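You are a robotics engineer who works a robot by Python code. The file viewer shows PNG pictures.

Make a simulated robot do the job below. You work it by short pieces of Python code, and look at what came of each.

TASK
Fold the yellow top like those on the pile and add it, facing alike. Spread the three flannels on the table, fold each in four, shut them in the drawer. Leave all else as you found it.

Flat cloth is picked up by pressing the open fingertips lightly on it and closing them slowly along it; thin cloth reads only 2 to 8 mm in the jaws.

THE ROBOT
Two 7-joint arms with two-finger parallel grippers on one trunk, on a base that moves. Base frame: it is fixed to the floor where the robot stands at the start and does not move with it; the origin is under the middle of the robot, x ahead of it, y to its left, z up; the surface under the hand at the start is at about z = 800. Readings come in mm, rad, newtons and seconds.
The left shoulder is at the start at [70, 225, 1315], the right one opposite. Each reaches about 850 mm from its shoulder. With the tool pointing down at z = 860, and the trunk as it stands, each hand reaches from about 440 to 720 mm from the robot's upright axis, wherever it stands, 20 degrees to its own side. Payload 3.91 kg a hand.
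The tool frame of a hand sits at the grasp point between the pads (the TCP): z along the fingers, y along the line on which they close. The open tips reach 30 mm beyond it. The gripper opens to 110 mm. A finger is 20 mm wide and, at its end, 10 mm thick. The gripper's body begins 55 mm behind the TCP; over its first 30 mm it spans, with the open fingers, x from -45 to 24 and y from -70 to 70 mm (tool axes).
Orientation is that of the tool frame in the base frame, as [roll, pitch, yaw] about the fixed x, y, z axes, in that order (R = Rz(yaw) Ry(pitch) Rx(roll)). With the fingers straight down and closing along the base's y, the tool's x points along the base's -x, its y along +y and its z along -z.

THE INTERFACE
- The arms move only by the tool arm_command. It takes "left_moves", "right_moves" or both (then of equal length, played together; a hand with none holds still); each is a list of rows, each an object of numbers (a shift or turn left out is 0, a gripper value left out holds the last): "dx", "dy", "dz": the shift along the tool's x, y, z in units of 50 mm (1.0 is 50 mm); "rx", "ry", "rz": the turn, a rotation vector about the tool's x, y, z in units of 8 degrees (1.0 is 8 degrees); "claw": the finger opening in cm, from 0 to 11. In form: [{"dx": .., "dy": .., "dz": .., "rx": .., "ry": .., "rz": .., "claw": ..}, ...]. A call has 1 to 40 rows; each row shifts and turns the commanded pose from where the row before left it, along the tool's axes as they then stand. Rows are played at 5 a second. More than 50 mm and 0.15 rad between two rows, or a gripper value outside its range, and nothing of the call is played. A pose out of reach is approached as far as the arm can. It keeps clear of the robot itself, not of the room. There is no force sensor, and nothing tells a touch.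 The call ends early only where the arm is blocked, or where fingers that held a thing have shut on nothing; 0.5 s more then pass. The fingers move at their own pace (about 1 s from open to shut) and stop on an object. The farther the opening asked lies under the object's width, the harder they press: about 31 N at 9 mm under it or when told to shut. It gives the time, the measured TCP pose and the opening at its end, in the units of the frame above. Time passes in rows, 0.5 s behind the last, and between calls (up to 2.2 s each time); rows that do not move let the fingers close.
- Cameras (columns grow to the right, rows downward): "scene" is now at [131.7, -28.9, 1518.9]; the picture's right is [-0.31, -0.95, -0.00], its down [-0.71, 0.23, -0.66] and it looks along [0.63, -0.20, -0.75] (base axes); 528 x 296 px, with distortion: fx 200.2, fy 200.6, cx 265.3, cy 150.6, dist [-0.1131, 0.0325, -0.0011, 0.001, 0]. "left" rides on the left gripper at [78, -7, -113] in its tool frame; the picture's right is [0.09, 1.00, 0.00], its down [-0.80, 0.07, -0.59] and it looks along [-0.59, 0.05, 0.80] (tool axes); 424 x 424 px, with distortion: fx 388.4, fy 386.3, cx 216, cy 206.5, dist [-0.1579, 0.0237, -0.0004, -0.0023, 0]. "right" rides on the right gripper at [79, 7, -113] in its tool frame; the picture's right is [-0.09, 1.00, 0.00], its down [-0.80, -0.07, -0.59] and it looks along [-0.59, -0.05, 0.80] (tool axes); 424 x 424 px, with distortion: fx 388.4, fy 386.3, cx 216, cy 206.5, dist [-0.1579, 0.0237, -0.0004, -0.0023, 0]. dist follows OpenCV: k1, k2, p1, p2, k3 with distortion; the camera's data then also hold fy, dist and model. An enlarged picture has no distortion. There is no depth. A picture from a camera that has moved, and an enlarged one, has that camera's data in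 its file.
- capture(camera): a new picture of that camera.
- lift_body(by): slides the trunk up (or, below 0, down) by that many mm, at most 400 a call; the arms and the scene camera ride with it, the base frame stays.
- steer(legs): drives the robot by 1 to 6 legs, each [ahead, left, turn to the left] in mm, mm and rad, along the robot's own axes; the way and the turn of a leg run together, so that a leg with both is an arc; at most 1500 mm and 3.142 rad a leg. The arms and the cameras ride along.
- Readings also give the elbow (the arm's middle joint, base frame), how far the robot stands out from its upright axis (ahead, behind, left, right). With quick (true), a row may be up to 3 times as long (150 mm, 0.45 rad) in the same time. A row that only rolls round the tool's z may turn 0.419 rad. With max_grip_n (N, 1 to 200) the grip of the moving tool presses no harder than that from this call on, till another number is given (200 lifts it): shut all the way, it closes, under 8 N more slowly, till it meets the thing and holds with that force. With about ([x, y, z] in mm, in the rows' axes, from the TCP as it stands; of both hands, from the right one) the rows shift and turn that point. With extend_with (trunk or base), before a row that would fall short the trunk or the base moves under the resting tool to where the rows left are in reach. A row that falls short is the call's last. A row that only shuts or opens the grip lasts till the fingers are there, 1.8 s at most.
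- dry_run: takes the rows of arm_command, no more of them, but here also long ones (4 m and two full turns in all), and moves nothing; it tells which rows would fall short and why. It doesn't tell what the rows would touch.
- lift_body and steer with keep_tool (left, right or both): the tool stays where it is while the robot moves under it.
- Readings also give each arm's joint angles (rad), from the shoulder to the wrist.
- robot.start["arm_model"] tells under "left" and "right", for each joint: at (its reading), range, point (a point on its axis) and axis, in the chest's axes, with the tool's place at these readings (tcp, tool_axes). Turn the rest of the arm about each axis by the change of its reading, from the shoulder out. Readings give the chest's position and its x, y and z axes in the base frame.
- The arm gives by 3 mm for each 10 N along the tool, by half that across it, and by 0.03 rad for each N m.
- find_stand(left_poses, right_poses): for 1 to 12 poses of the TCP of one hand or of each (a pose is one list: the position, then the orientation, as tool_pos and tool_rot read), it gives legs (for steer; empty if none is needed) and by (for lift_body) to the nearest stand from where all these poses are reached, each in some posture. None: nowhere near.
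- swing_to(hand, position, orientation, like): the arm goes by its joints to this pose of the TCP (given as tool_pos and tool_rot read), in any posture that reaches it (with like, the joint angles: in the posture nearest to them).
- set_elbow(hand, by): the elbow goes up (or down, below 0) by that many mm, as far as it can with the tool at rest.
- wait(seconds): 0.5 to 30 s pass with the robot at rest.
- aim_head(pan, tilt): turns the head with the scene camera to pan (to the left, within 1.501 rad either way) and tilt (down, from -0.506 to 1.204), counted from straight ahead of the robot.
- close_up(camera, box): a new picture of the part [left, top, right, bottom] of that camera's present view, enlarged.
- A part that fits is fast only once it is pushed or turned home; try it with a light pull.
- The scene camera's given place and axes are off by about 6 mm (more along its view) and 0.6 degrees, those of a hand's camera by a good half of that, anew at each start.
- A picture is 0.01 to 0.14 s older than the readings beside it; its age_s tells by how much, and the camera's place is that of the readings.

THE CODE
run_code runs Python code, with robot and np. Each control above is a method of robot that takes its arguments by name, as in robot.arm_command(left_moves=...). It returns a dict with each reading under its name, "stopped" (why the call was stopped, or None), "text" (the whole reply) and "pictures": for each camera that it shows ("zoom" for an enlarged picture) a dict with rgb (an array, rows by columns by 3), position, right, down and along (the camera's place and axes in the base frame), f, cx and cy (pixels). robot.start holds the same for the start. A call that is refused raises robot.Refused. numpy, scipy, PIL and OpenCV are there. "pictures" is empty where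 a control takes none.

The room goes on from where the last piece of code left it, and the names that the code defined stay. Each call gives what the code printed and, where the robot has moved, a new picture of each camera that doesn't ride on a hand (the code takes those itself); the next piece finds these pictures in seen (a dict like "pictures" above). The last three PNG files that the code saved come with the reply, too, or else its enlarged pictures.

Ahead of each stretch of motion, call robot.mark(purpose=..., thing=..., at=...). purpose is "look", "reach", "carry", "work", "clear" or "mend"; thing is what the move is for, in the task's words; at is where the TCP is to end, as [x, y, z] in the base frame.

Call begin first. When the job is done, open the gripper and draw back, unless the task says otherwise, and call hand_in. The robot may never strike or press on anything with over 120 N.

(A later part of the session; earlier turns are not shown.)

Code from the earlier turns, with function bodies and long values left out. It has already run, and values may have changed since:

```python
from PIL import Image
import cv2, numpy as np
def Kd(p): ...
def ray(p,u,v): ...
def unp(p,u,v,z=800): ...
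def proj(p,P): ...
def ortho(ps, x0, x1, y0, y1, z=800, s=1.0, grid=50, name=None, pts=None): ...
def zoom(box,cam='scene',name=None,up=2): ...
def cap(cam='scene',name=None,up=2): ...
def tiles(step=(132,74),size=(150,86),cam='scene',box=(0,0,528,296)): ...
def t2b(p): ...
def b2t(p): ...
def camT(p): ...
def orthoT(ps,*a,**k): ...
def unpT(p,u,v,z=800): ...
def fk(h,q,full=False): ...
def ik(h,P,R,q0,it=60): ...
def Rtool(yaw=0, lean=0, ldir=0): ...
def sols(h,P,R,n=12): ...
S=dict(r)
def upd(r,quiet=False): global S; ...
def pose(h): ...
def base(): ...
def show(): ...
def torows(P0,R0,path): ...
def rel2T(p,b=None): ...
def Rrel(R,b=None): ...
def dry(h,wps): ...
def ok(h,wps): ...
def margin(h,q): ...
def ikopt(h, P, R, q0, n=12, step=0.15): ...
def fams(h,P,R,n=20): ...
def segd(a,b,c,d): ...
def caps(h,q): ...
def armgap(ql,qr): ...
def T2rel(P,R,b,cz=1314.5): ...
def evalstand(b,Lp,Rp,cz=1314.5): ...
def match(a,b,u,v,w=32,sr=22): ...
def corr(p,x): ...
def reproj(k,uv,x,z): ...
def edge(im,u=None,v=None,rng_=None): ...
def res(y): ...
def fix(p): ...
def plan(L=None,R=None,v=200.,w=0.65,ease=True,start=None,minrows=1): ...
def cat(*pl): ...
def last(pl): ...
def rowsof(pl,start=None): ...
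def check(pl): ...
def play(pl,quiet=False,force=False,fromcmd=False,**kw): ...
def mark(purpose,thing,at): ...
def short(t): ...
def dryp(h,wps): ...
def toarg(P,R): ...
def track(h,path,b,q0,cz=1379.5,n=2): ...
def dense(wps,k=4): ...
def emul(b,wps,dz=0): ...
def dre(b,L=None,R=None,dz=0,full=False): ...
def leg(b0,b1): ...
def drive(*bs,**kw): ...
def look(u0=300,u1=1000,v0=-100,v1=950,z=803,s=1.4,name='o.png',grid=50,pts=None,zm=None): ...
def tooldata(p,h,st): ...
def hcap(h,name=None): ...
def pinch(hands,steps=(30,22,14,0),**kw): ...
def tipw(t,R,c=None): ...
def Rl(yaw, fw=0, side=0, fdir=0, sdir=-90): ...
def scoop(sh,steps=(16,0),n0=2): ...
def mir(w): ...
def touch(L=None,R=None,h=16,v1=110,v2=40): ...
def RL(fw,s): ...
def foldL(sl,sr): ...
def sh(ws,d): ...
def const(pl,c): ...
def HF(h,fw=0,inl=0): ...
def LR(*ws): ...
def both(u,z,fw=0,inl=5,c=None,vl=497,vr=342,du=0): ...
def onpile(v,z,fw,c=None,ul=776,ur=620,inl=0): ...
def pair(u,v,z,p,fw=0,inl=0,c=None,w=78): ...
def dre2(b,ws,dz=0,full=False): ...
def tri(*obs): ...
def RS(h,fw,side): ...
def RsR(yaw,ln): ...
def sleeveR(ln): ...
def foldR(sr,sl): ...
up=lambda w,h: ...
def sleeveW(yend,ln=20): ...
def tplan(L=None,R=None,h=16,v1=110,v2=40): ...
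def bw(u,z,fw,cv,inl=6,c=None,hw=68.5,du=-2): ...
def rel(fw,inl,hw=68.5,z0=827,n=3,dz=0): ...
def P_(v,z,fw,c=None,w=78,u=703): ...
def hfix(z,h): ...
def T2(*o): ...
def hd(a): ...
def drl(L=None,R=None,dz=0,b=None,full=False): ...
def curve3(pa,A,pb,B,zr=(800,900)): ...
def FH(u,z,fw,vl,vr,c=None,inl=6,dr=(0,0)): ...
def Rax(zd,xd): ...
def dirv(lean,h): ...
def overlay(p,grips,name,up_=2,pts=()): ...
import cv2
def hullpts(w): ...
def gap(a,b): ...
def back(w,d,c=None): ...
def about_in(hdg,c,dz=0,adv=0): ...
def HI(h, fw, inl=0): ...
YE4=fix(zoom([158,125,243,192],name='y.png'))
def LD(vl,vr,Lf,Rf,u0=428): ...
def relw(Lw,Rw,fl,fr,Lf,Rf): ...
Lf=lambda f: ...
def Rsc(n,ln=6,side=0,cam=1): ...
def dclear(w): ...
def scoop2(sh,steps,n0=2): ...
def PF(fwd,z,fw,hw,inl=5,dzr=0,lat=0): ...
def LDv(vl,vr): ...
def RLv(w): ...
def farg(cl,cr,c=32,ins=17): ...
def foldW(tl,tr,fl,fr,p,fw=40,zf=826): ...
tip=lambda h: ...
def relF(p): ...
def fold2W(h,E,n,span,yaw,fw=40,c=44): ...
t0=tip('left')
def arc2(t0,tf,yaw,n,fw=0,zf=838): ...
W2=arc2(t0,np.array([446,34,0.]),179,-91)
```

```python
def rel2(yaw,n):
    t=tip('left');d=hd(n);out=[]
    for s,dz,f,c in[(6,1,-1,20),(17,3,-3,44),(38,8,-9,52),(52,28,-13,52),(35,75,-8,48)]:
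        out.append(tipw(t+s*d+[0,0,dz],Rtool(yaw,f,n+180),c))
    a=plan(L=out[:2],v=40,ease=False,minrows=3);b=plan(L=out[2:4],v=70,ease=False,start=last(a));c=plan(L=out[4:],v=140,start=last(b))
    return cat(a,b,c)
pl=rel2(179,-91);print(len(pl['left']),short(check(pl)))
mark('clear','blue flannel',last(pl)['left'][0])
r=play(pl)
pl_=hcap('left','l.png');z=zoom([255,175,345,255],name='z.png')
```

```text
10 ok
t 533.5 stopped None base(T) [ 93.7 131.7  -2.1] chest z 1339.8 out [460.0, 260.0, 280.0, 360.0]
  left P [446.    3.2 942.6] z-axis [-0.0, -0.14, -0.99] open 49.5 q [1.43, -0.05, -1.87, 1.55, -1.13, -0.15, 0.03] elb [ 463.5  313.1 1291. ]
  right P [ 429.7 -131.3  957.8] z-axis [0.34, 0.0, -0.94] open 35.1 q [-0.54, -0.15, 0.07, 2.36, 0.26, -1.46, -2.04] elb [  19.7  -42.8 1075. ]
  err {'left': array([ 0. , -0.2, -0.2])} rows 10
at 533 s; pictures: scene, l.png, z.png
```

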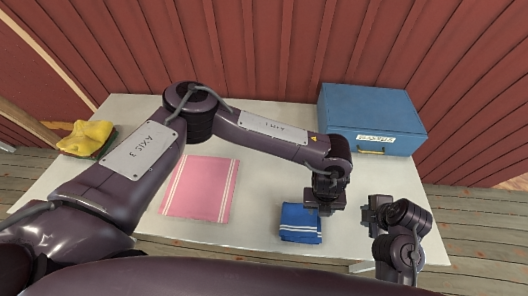

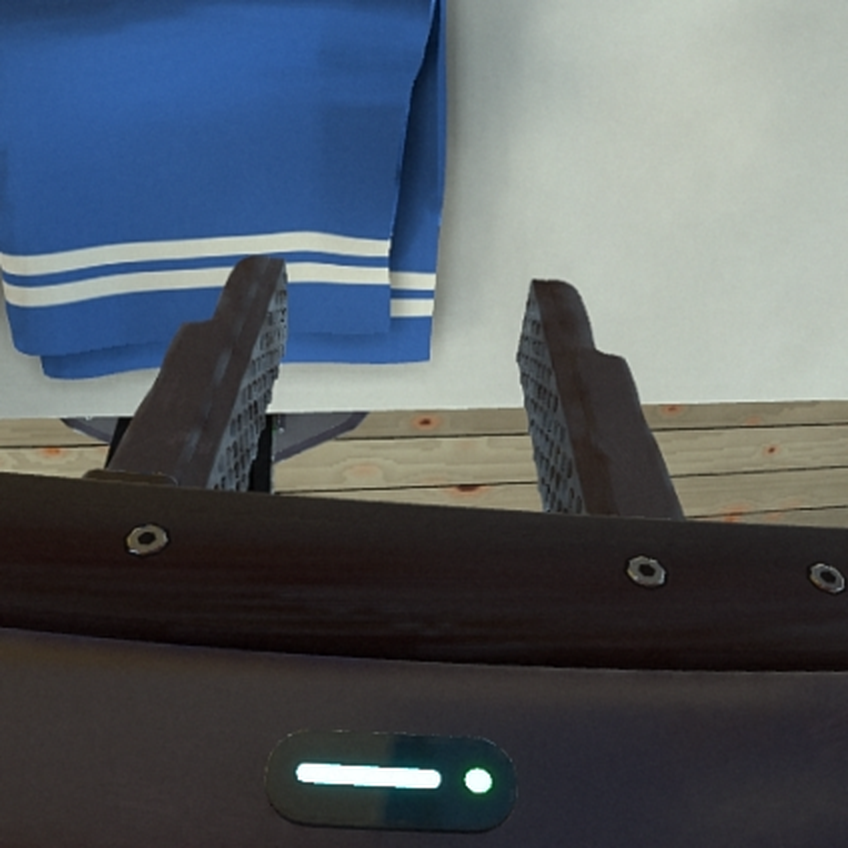

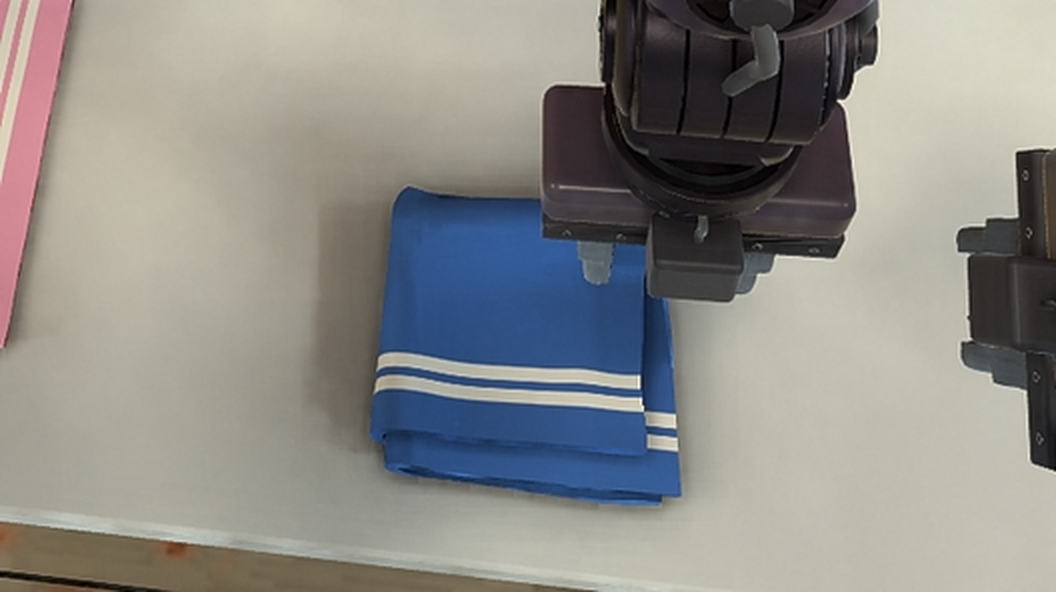

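```python
B5=[105,420,0]
gl,gr,n,p=farg((685,590),(683,313))
def prepos(B,wl,wr,h=75):
    eL=emul(B,[up(wl,h)],0)[0];eR=emul(B,[up(wr,h)],0)[0]
    return (eL[0],eL[1],wl[2]),(eR[0],eR[1],wr[2])
eL,eR=prepos(B5,gl,gr)
pl=plan(L=[eL],R=[eR],v=220,w=0.73);print(len(pl['left']),short(check(pl)),min(gap(x,y) for x,y in zip(pl['left'],pl['right'])))
mark('reach','far corners of the pink flannel',gl[0])
r=play(pl,quiet=True)
r=drive(B5)
pl_=hcap('left');pr_=hcap('right')
orthoT(pl_,630,750,530,650,z=806,s=5,name='l.png',grid=20);orthoT(pr_,630,750,260,380,z=806,s=5,name='r.png',grid=20)
ps=look(350,740,-60,640,806,1.6,zm=100)
```

```text
13 ok 29.780486350343782
t 539.6 stopped None base(T) [102.6 424.6   0.1] chest z 1339.9 out [650.0, 260.0, 350.0, 280.0]
  left P [676.9 577.5 906.1] z-axis [-0.11, 0.0, -0.99] open 33.5 q [1.37, 0.23, -1.86, 0.82, -1.28, 0.14, 0.61] elb [ 462.1  699.9 1276. ]
  right P [676.3 333.8 907.6] z-axis [-0.1, -0.0, -1.0] open 32.0 q [0.53, -0.14, -0.26, 1.09, 0.24, -1.74, -1.51] elb [ 341.   246.2 1094. ]
  took 2.6 [[6.11, 288.55, 0.04]]
at 540 s; pictures: scene, l.png, r.png, o.png
```

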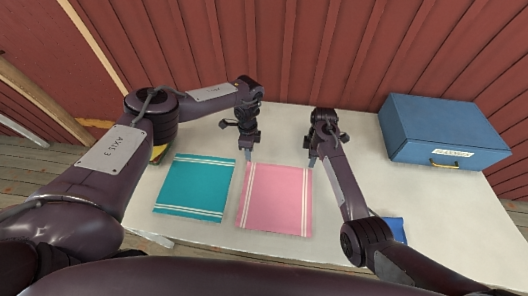

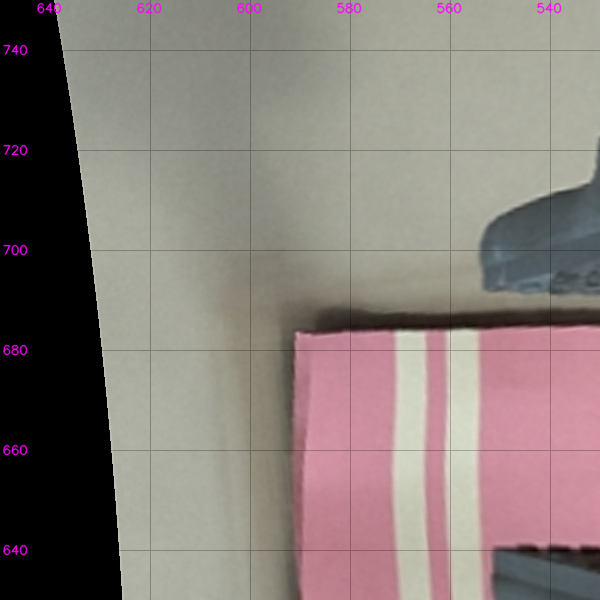

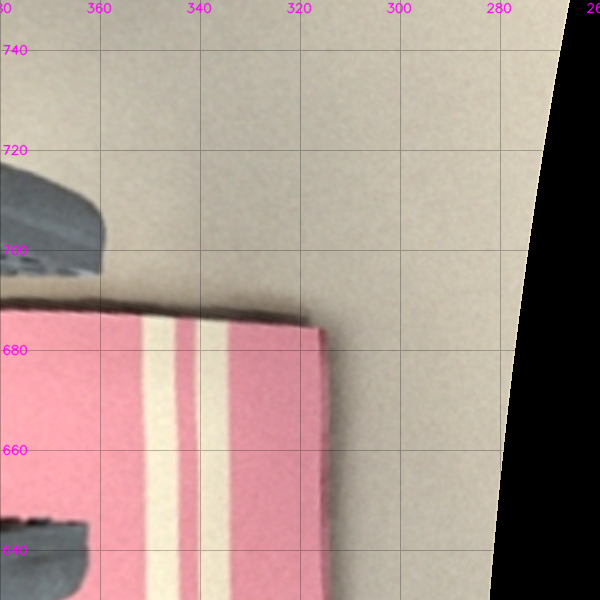

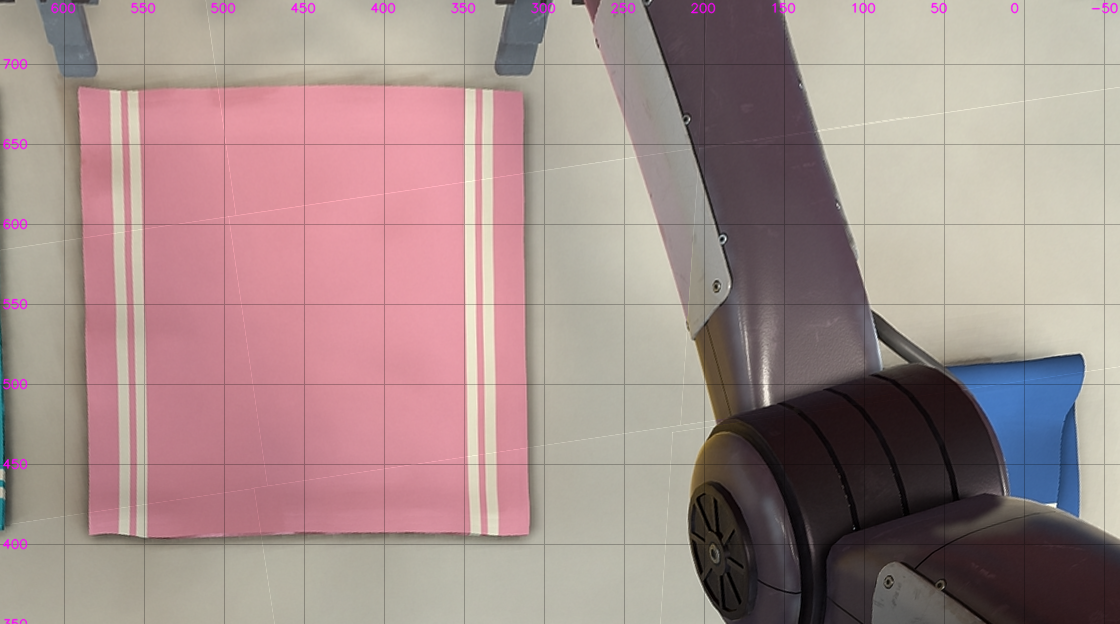

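```python
def fold1(name,cl,cr,nl,nr):
    gl,gr,n,p=farg(cl,cr)
    mark('reach','far corners of the %s flannel'%name,gl[0])
    r=touch(L=gl,R=gr,h=18)
    if not r: return
    r=scoop2({'left':11*n+[0,0,-1.2],'right':11*n+[0,0,-1.2]},{'left':(26,20,13,0),'right':(26,20,13,0)})
    if min(S['left_opening'],S['right_opening'])<2: print('missed');return
    nl=np.array([*nl,0.]);nr=np.array([*nr,0.]);e=(nl-nr)/np.linalg.norm(nl-nr);p2=np.degrees(np.arctan2(e[1],e[0]))-90
    hw=np.linalg.norm(tip('left')-tip('right'))/2;m=(nl+nr)/2+37*hd(p2)
    W=foldW(tip('left'),tip('right'),m+hw*e,m-hw*e,p2,zf=828)
    mark('work','%s flannel'%name,W[-1][0][0])
    r=play(plan(**LR(*W),v=170));return p2
p=fold1('pink',(684,590),(685.5,315),(406,585),(406,310))
pl_=hcap('left','l.png');pr_=hcap('right','r.png')
ps=look(350,620,270,630,812,2.6,zm=90)
```

```text
t 541.2 stopped None base(T) [102.6 424.6   0.1] chest z 1340.1 out [650.0, 260.0, 290.0, 290.0]
  left P [676.1 571.4 832.8] z-axis [-0.1, 0.0, -0.99] open 33.5 q [1.22, 0.04, -1.96, 0.45, -1.16, 0.22, 0.51] elb [ 452.1  643.4 1229. ]
  right P [676.1 331.2 832.7] z-axis [-0.1, -0.0, -0.99] open 32.0 q [0.57, -0.17, -0.19, 0.82, 0.18, -1.5, -1.51] elb [ 349.5  254.2 1102. ]
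  err {'left': array([ 0.9, -1.6,  1. ]), 'right': array([-0.4, -0.7,  0.9])} rows 6
t 542.6 stopped None base(T) [102.6 424.6   0.1] chest z 1340.0 out [640.0, 260.0, 320.0, 290.0]
  left P [664.7 571.6 833.3] z-axis [-0.1, -0.0, -1.0] open 4.7 q [1.23, 0.13, -1.9, 0.62, -1.15, 0.14, 0.56] elb [ 453.1  671.3 1233. ]
  right P [665.3 331.4 833. ] z-axis [-0.1, 0.0, -0.99] open 5.5 q [0.52, -0.16, -0.21, 0.89, 0.19, -1.53, -1.5] elb [ 337.7  251.6 1094. ]
t 546.2 stopped None base(T) [102.6 424.6   0.1] chest z 1340.0 out [360.0, 260.0, 480.0, 460.0]
  left P [422.2 568.3 850.2] z-axis [0.64, -0.04, -0.77] open 4.3 q [1.07, 0.67, -2.56, 2.03, 0.86, -1.16, -0.04] elb [ 377.9  826.7 1210. ]
  right P [423.6 326.7 848.1] z-axis [0.64, 0.04, -0.76] open 4.3 q [-0.22, 0.61, -1.12, 1.97, 0.89, -0.78, -1.16] elb [ 126.7   43.3 1088. ]
  err {'left': array([-1.5, -0.4, -0.7]), 'right': array([-0.1,  0.4, -2.8])} rows 11
at 546 s; pictures: scene, l.png, r.png, o.png
```

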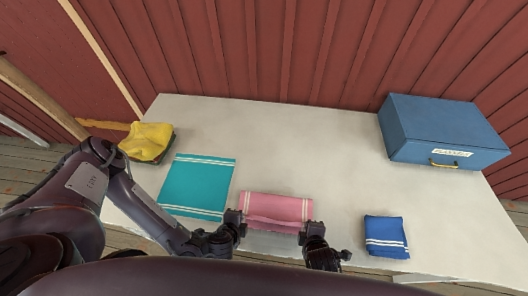

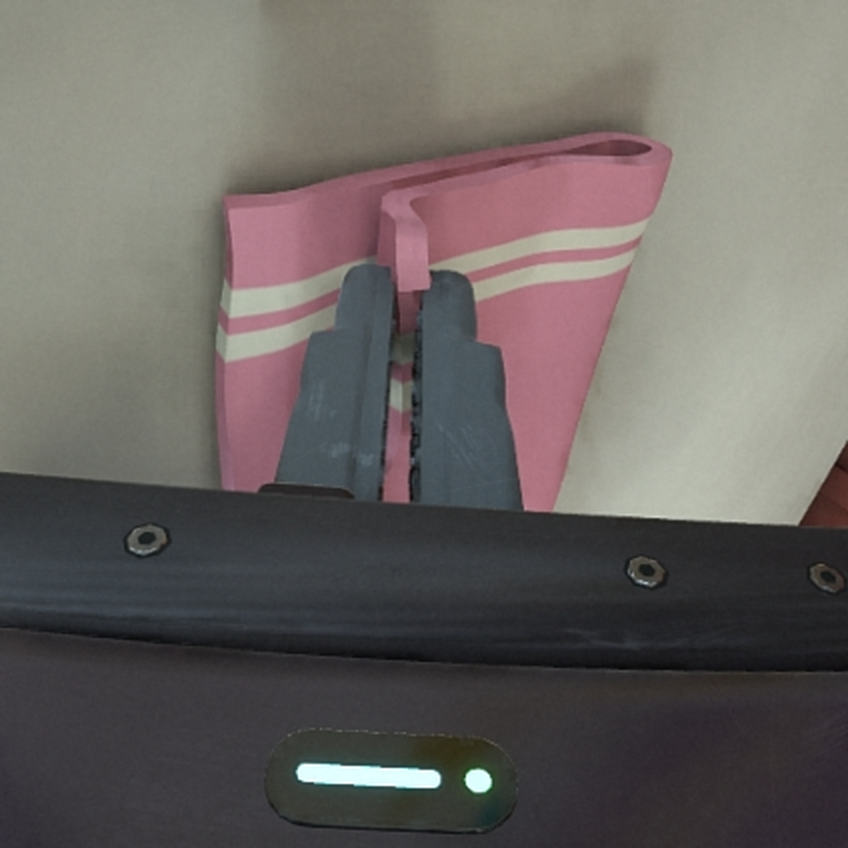

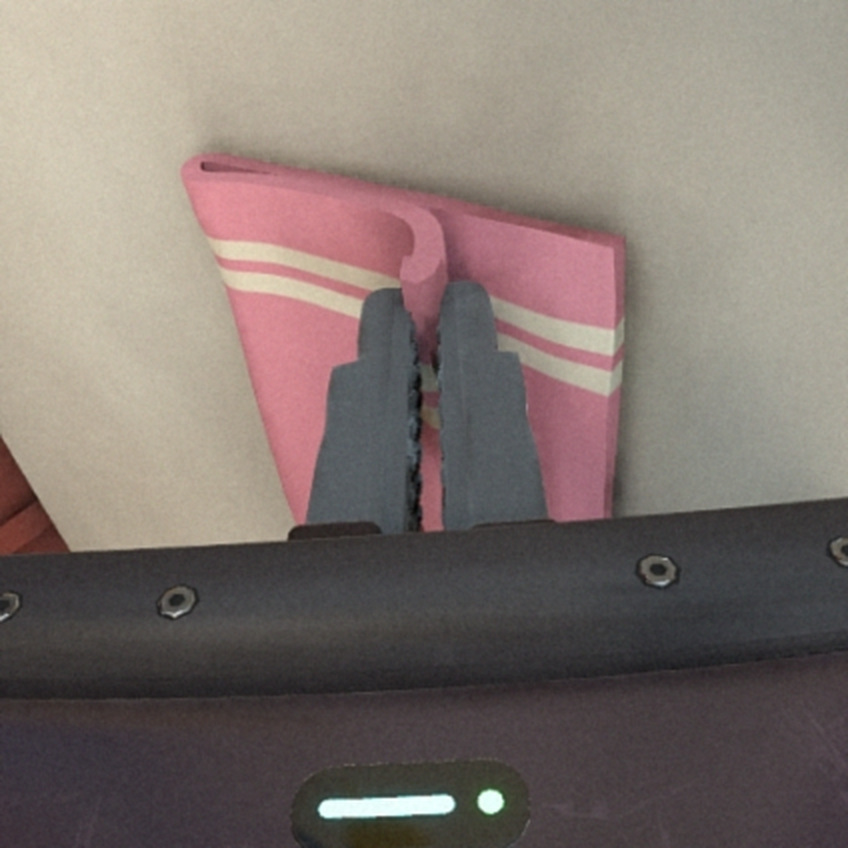

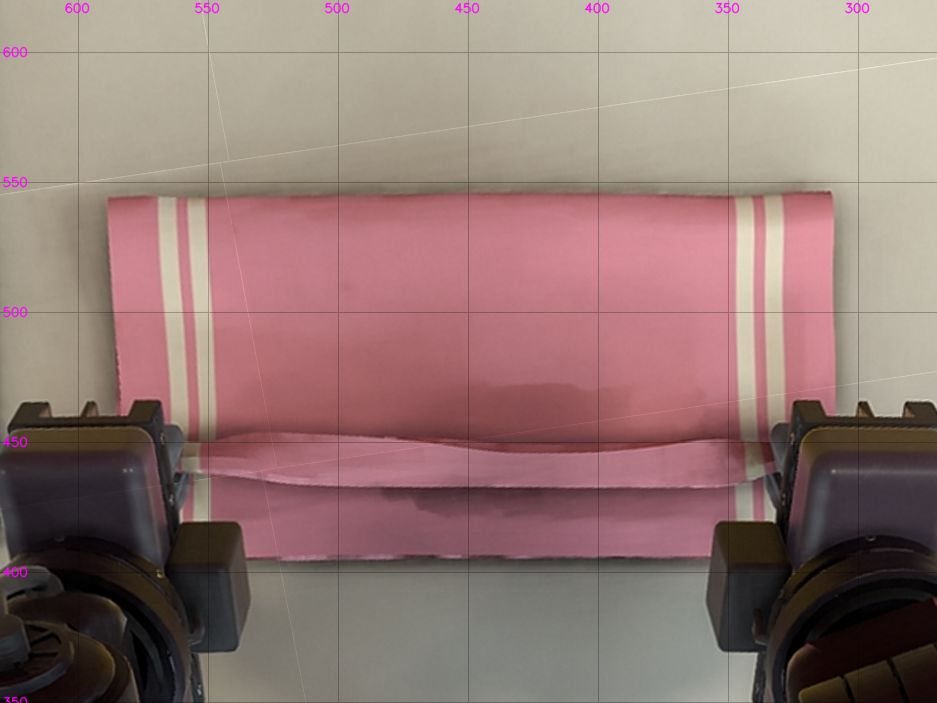

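```python
def rel_and_hover(name,p,E):
    pl=relF(p);k=len(pl['left'])-3;pl={h:x[:k] for h,x in pl.items()}
    g,_=fold2W('left',E,-90+p,190,180+p,0,c=44);b=base()
    park=tipw([b[0]+370,b[1]-250,925],HF('right',18,0),34)
    tl=last(pl)['left'][0]
    p2=plan(L=[(tl+[10,5,35],Rtool(-112,20,-10),38),(g[0]+[-4,0,45],g[1],44)],R=[(last(pl)['right'][0]+[10,-30,45],HF('right',24,2),33),park],v=200,w=0.73,start=last(pl))
    print(short(check(cat(pl,p2))))
    mark('clear','%s flannel'%name,last(pl)['left'][0])
    r=play(cat(pl,p2))
    return g
g=rel_and_hover('pink',p,(478,586))
pl_=hcap('left','l.png')
orthoT(pl_,390,560,510,640,z=809,s=5,name='r.png',grid=20)
ps=look(350,620,270,630,810,2.6,zm=90)
```

```text
ok
t 550.6 stopped None base(T) [102.6 424.6   0.1] chest z 1339.5 out [470.0, 260.0, 510.0, 350.0]
  left P [474.  572.5 878.5] z-axis [0.0, -0.16, -0.99] open 43.3 q [0.78, 0.84, -1.3, 1.85, -1.21, -0.47, -0.78] elb [ 327.6  859.7 1191. ]
  right P [462.  174.6 953.6] z-axis [0.31, -0.0, -0.95] open 32.4 q [-0.47, -0.01, -0.03, 2.31, 0.48, -1.51, -2.03] elb [  55.7  202.7 1064. ]
  err {'left': array([-0. , -0.2,  0.4]), 'right': array([-1.4, -0.1,  0.1])} rows 19
at 551 s; pictures: scene, l.png, r.png, o.png
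```

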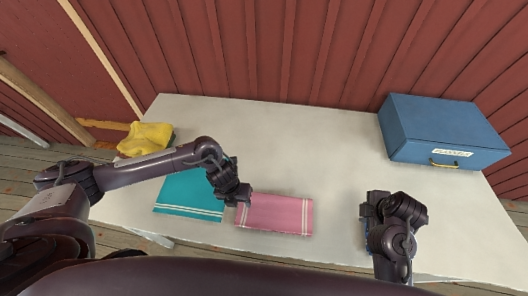

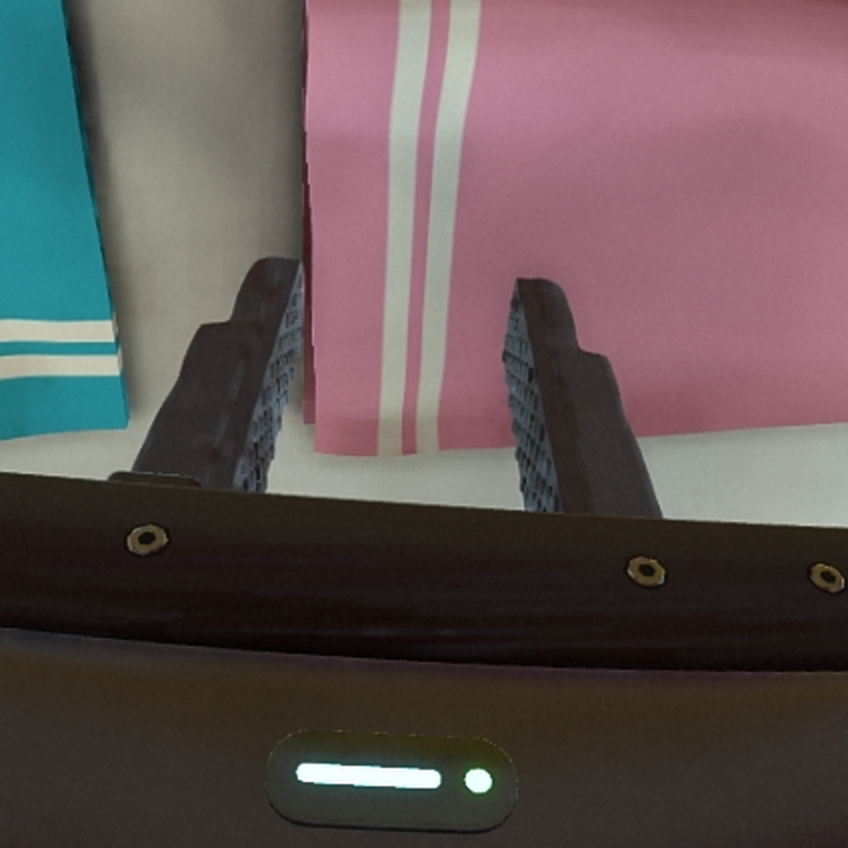

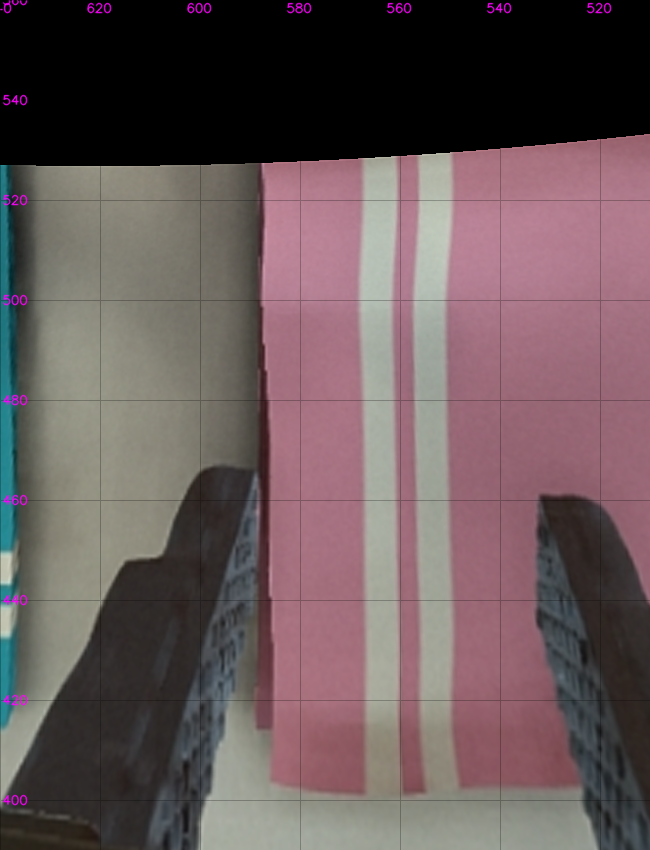

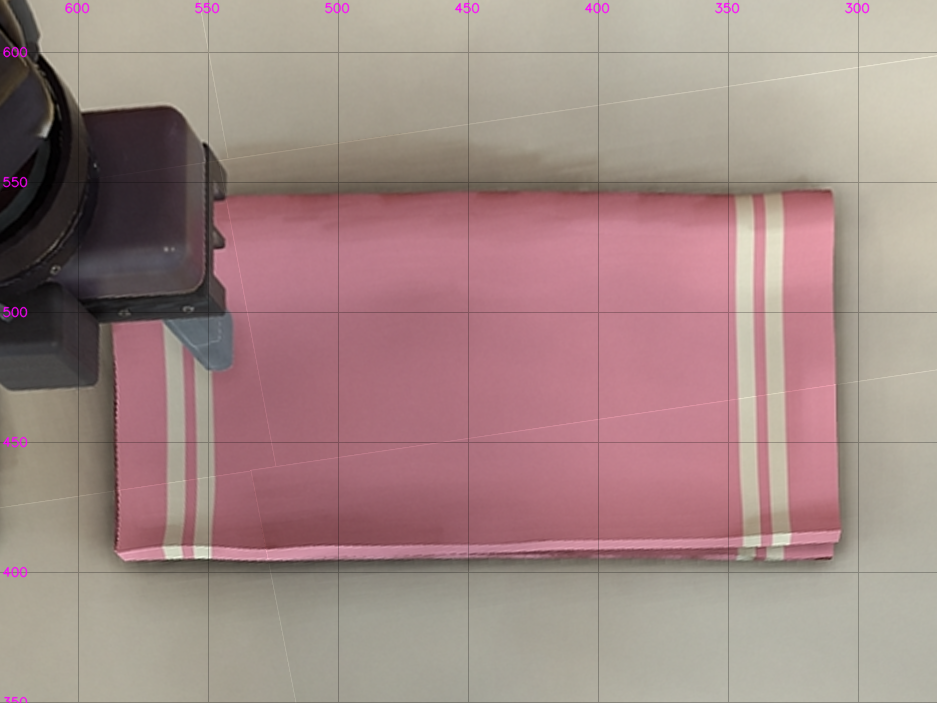

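```python
def fold2(name,E,Rr,n=-90):
    yaw=270+n;g,_=fold2W('left',E,n,190,yaw,0,c=44)
    mark('reach','left end of the folded %s flannel'%name,g[0])
    if not touch(L=g,h=18): return
    scoop2({'left':16*hd(n)+[0,0,-1.0]},{'left':(35,27,19,12,0)})
    if S['left_opening']<5.5: print('thin');return
    W2=arc2(tip('left'),np.array([*Rr,0.])-54*hd(n),yaw,n)
    mark('work','%s flannel'%name,W2[-1][0])
    return play(plan(L=W2,v=140))
r=fold2('pink',(477,588),(475,309))
pl_=hcap('left','l.png');z=zoom([245,170,335,250],name='z.png')
```

```text
t 551.8 stopped None base(T) [102.6 424.6   0.1] chest z 1339.6 out [480.0, 260.0, 500.0, 350.0]
  left P [477.1 575.4 834.6] z-axis [0.0, -0.15, -0.99] open 43.3 q [0.74, 0.8, -1.34, 1.72, -1.1, -0.49, -0.9] elb [ 325.4  851.  1177. ]
  right P [461.9 174.4 953.7] z-axis [0.31, -0.0, -0.95] open 32.4 q [-0.47, -0.01, -0.03, 2.31, 0.48, -1.51, -2.03] elb [  54.7  202.5 1064. ]
  err {'left': array([0.1, 0.7, 1.5])} rows 5
t 553.4 stopped None base(T) [102.6 424.6   0.1] chest z 1339.6 out [480.0, 260.0, 490.0, 350.0]
  left P [478.5 560.5 835.6] z-axis [0.0, -0.15, -0.99] open 10.1 q [0.74, 0.75, -1.34, 1.7, -1.12, -0.51, -0.86] elb [ 332.7  841.4 1172. ]
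  right P [461.8 174.8 953.5] z-axis [0.31, -0.0, -0.95] open 32.4 q [-0.47, -0.01, -0.03, 2.3, 0.48, -1.51, -2.03] elb [  55.9  201.8 1063. ]
t 556.8 stopped None base(T) [102.6 424.6   0.1] chest z 1339.0 out [470.0, 260.0, 280.0, 360.0]
  left P [472.9 361.6 863.7] z-axis [-0.0, 0.0, -1.0] open 9.0 q [1.27, -0.02, -1.95, 1.4, -1.16, -0.23, -0.15] elb [ 457.4  624.1 1244. ]
  right P [462.2 173.2 953.2] z-axis [0.31, 0.0, -0.95] open 32.4 q [-0.47, -0.01, -0.03, 2.31, 0.48, -1.51, -2.03] elb [  55.   201.6 1063. ]
  err {'left': array([-2.1, -1.4, -4.3])} rows 12
at 557 s; pictures: scene, l.png, z.png
```

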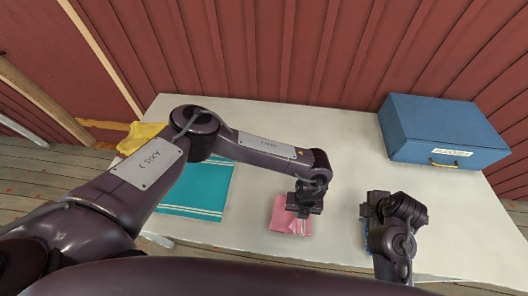

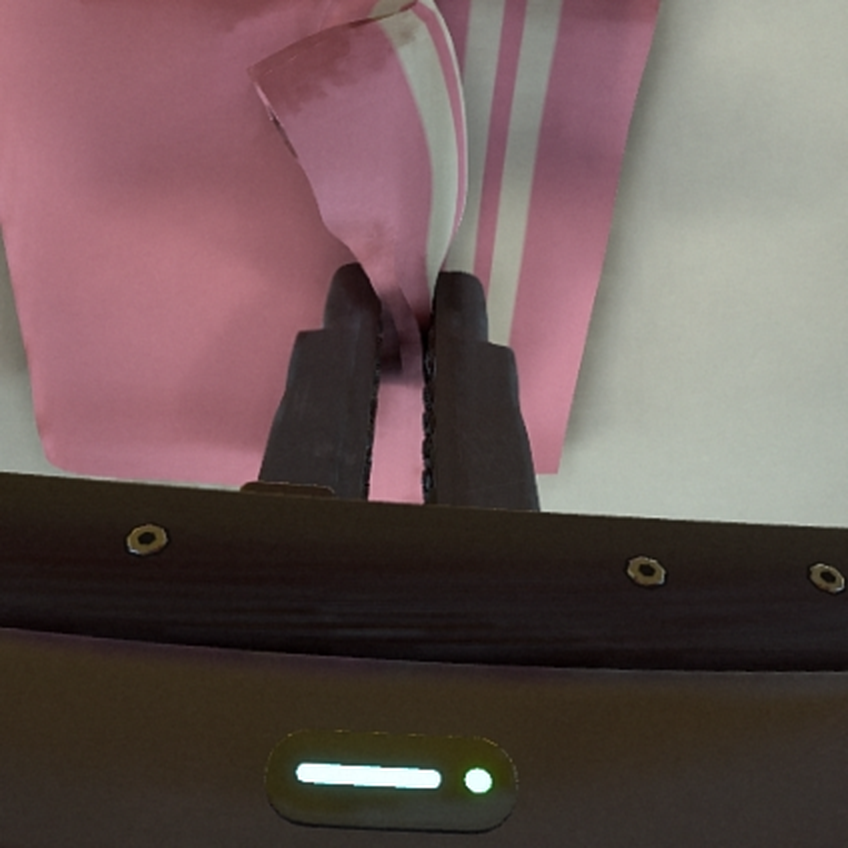

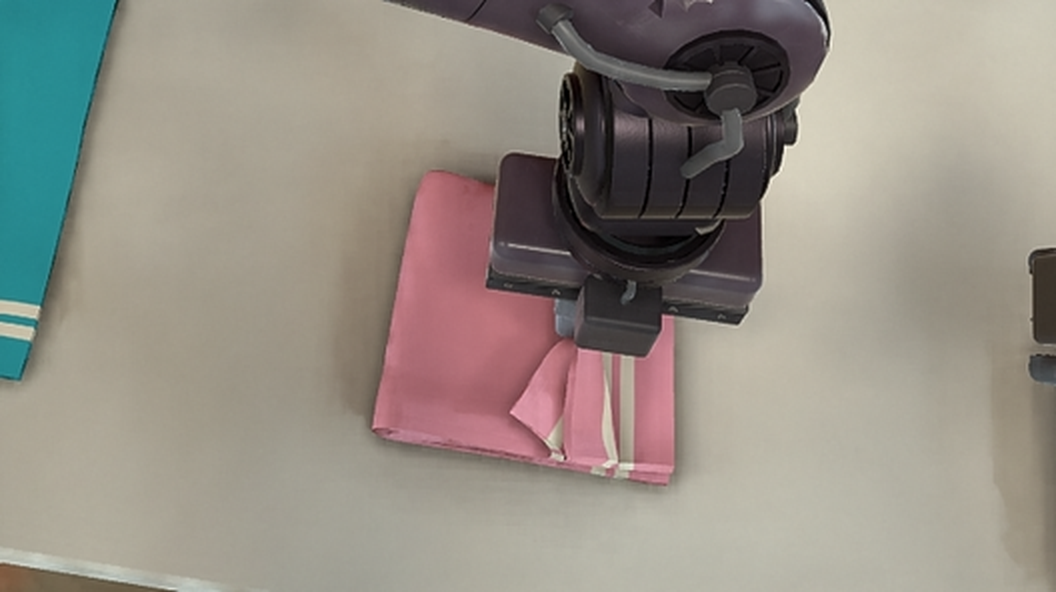

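```python
def rel2(yaw,n,z0=839):
    t=tip('left');t[2]=z0;d=hd(n);out=[]
    for s,dz,f,c in[(6,0,-1,20),(17,2,-3,44),(38,7,-9,52),(52,27,-13,52),(35,74,-8,48)]:
        out.append(tipw(t+s*d+[0,0,dz],Rtool(yaw,f,n+180),c))
    a=plan(L=out[:2],v=40,ease=False,minrows=3);b=plan(L=out[2:4],v=70,ease=False,start=last(a));c=plan(L=out[4:],v=140,start=last(b))
    return cat(a,b,c)
pl=rel2(180,-90)
mark('clear','pink flannel',last(pl)['left'][0])
r=play(pl)
pl_=hcap('left','l.png');z=zoom([245,170,335,250],name='z.png')
```

```text
t 559.4 stopped None base(T) [102.6 424.6   0.1] chest z 1339.0 out [470.0, 260.0, 280.0, 360.0]
  left P [472.2 331.3 942.6] z-axis [-0.0, -0.14, -0.99] open 47.6 q [1.37, 0.05, -1.8, 1.58, -1.19, -0.2, -0.07] elb [ 466.7  646.7 1274. ]
  right P [462.3 173.2 953.2] z-axis [0.31, 0.0, -0.95] open 32.4 q [-0.47, -0.01, -0.03, 2.31, 0.48, -1.51, -2.03] elb [  55.   201.6 1063. ]
  err {'left': array([-0.6,  0.5, -0.1])} rows 10
at 559 s; pictures: scene, l.png, z.png
```

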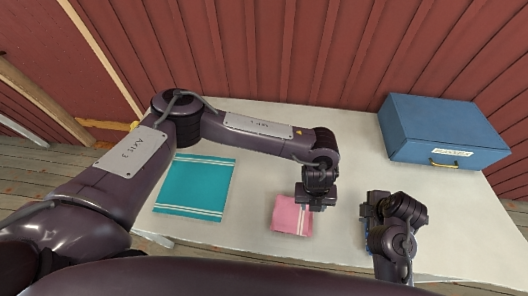

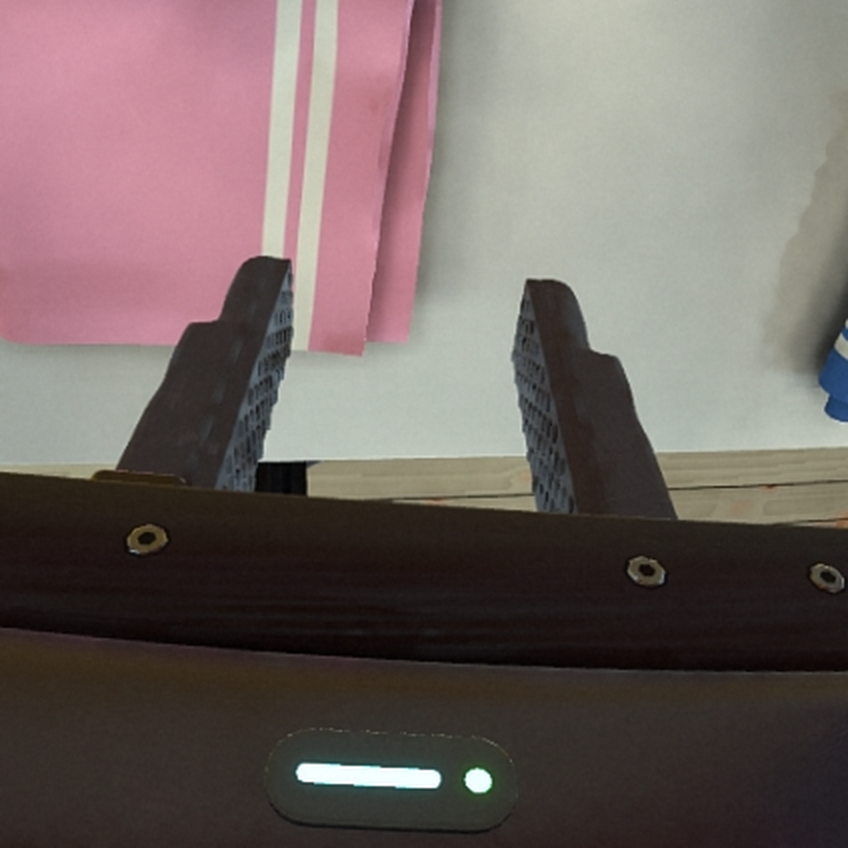

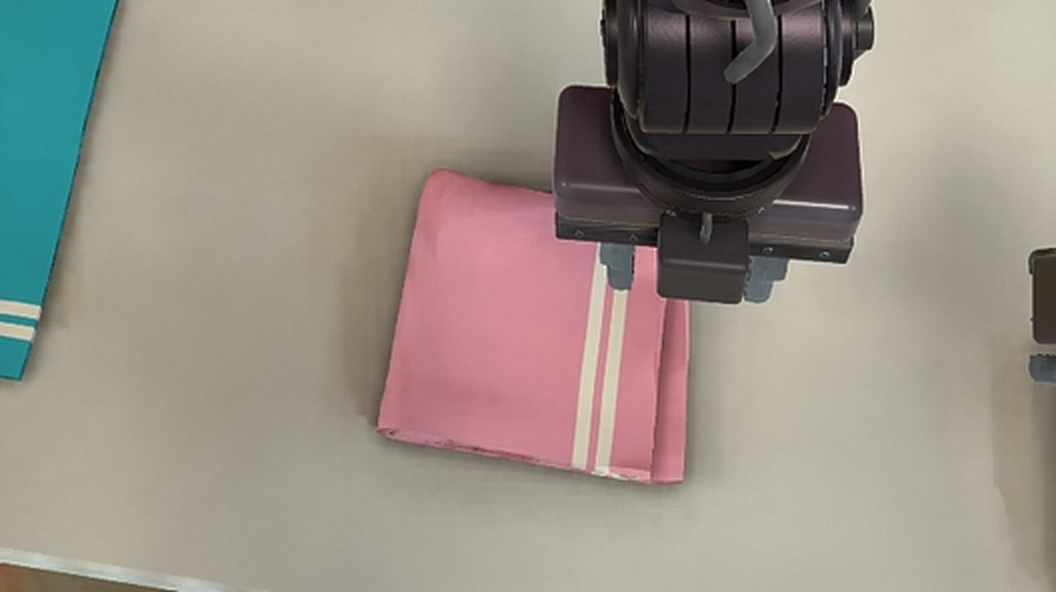

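```python
YE5=fix(zoom([112,112,182,170],name='y.png'))
B6=[105,748,0]
gl,gr,n,p=farg((680,921),(688,645))
eL,eR=prepos(B6,gl,gr,85)
pl=plan(L=[eL],R=[eR],v=220,w=0.73);print(len(pl['left']),short(check(pl)),min(gap(x,y) for x,y in zip(pl['left'],pl['right'])))
mark('reach','far corners of the teal flannel',gl[0])
r=play(pl,quiet=True)
r=drive(B6)
pl_=hcap('left');pr_=hcap('right')
orthoT(pl_,620,740,860,980,z=806,s=5,name='l.png',grid=20);orthoT(pr_,630,750,590,710,z=806,s=5,name='r.png',grid=20)
ps=look(350,860,580,1230,806,1.6,zm=100)
```

```text
13 ok 52.241244252554246
t 566.0 stopped None base(T) [106.2 753.2  -0.4] chest z 1339.3 out [640.0, 260.0, 370.0, 290.0]
  left P [674.8 902.5 917.6] z-axis [-0.1, -0.01, -0.99] open 32.4 q [1.38, 0.3, -1.79, 0.92, -1.31, 0.08, 0.67] elb [ 465.2 1043.6 1278. ]
  right P [679.6 661.6 916.7] z-axis [-0.11, -0.0, -0.99] open 32.4 q [0.56, -0.15, -0.3, 1.08, 0.34, -1.76, -1.62] elb [ 348.7  573.5 1099. ]
  took 2.8 [[2.74, 323.35, -0.0]]
at 566 s; pictures: scene, l.png, r.png, o.png
```

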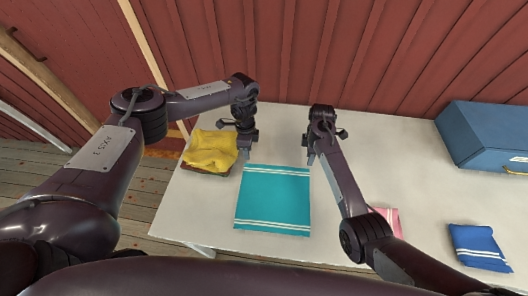

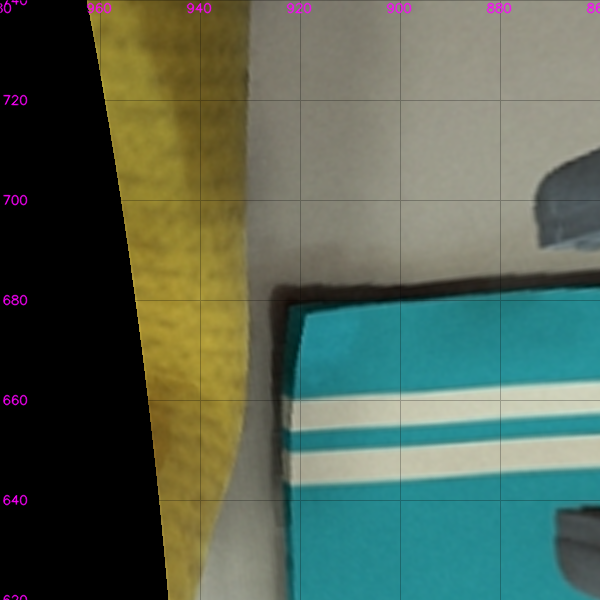

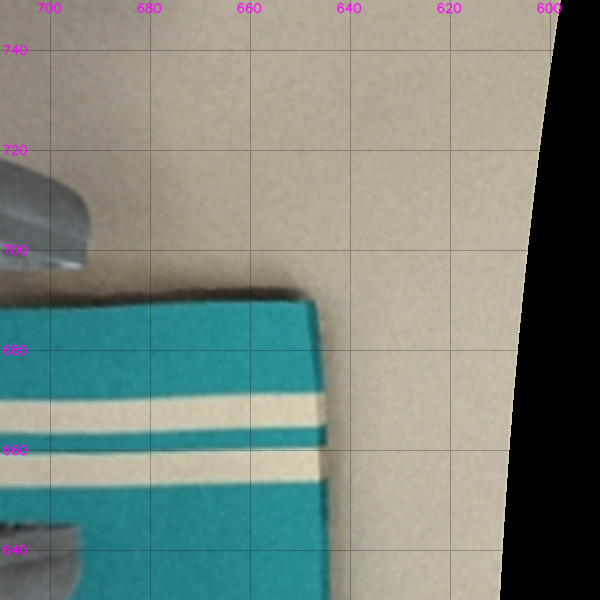

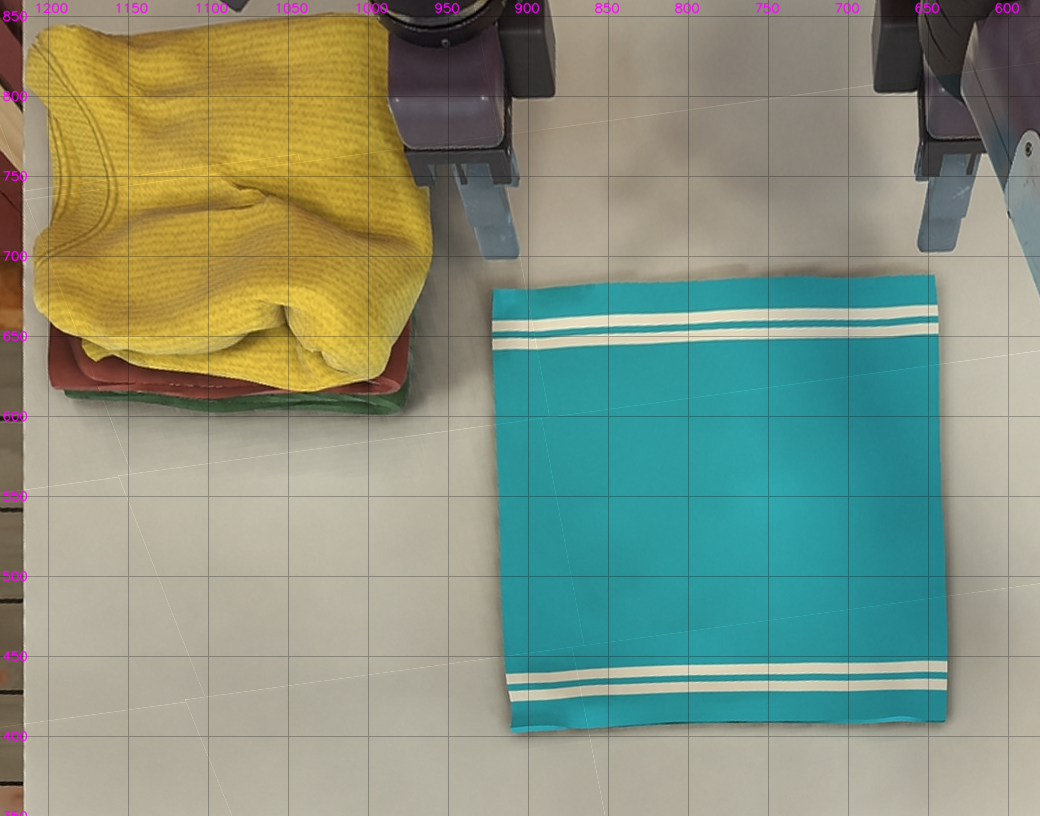

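```python
YE6=fix(zoom([176,122,244,182],name='y.png'))
def sweep(ps,u0,u1,v0,v1,zs,st=1.5,win=15):
    uu,vv=np.meshgrid(np.arange(u1,u0,-st),np.arange(v1,v0,-st),indexing='ij');sc=[]
    gs=[cv2.GaussianBlur(p['rgb'].astype(np.float32).mean(2),(0,0),0.8) for p in ps]
    for z in zs:
        X=np.stack([uu,vv,np.full_like(uu,z)],-1);ims=[]
        for p,g in zip(ps,gs):
            uv=proj(camT(p),X).reshape(uu.shape+(2,)).astype(np.float32);a=cv2.remap(g,uv[...,0],uv[...,1],cv2.INTER_LINEAR,borderValue=0)
            a=a-cv2.GaussianBlur(a,(0,0),win/2);a=a/np.sqrt(cv2.GaussianBlur(a*a,(0,0),win/2.5)+4);ims.append(a)
        s=sum(cv2.GaussianBlur(ims[i]*ims[j],(0,0),win/2.5) for i in range(len(ps)) for j in range(i))
        sc.append(s)
    sc=np.array(sc);return uu,vv,np.array(zs)[sc.argmax(0)],sc.max(0)
uu,vv,H,Sc=sweep([YE4,YE5,YE6],590,800,935,1185,np.arange(845,935,1.5))
np.set_printoptions(linewidth=200)
print('     ',vv[0,5::12].round(0).astype(int));
for i in range(5,len(uu),10): print(int(uu[i,0]),'  ',H[i,5::12].round(0).astype(int))
Image.fromarray(YE5['rgb']).resize((1056,592),Image.LANCZOS).save('z.png')
```

```text
[1178 1160 1142 1124 1106 1088 1070 1052 1034 1016  998  980  962  944]
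792    [866 856 864 860 864 866 851 923 875 893 851 858 858 898]
777    [870 870 870 875 876 878 851 845 852 892 912 923 923 912]
762    [870 874 882 886 893 894 864 868 866 896 906 932 845 920]
747    [908 875 882 886 898 912 914 884 890 890 898 846 854 894]
732    [910 932 869 882 875 882 930 932 902 911 868 852 858 851]
717    [922 934 864 845 845 890 905 846 912 924 881 890 864 868]
702    [848 846 852 866 848 863 929 934 866 845 890 902 872 875]
687    [862 848 845 868 882 872 886 893 880 882 862 845 880 914]
672    [864 932 845 857 875 904 912 904 892 896 899 881 888 893]
657    [869 870 870 866 880 910 922 934 922 912 912 888 900 900]
642    [876 876 845 845 886 911 929 934 934 845 845 852 846 845]
627    [881 884 845 845 848 851 874 900 916 845 882 845 848 845]
612    [845 858 846 856 858 887 900 882 894 898 896 845 854 910]
597    [845 934 882 863 864 870 899 852 900 845 848 854 900 908]
at 566 s; pictures: y.png, z.png
```

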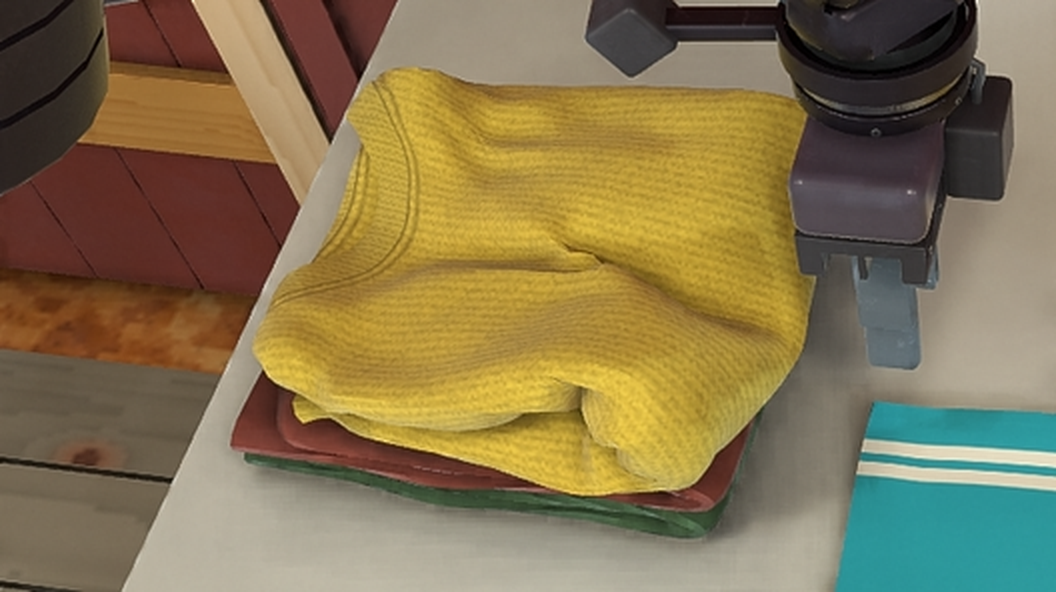

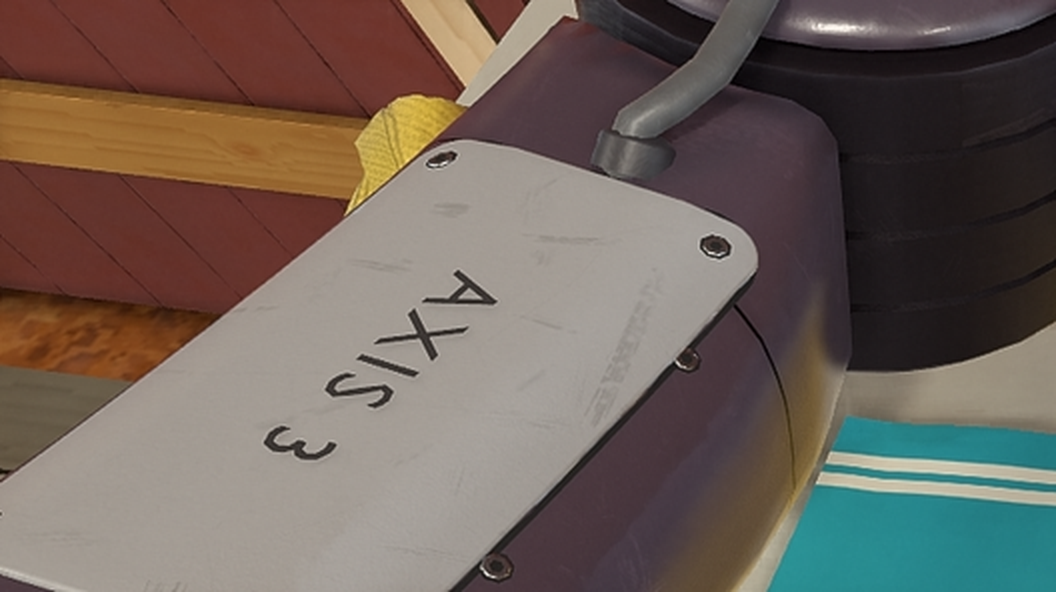

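```python
pr_=hcap('right','r.png')
print('notch',T2((YE4,573,257),(YE6,602,263)),'dent',T2((YE4,548,392),(YE6,583,383)),'collar',T2((YE4,247,265),(YE6,290,272)))
```

```text
notch (array([ 675. , 1026.9,  896.8]), [0.2, 0.2]) dent (array([ 614. , 1015.9,  900.5]), [0.8, 0.8]) collar (array([ 656.4, 1155. ,  892.2]), [0.2, 0.2])
at 566 s; pictures: r.png
```

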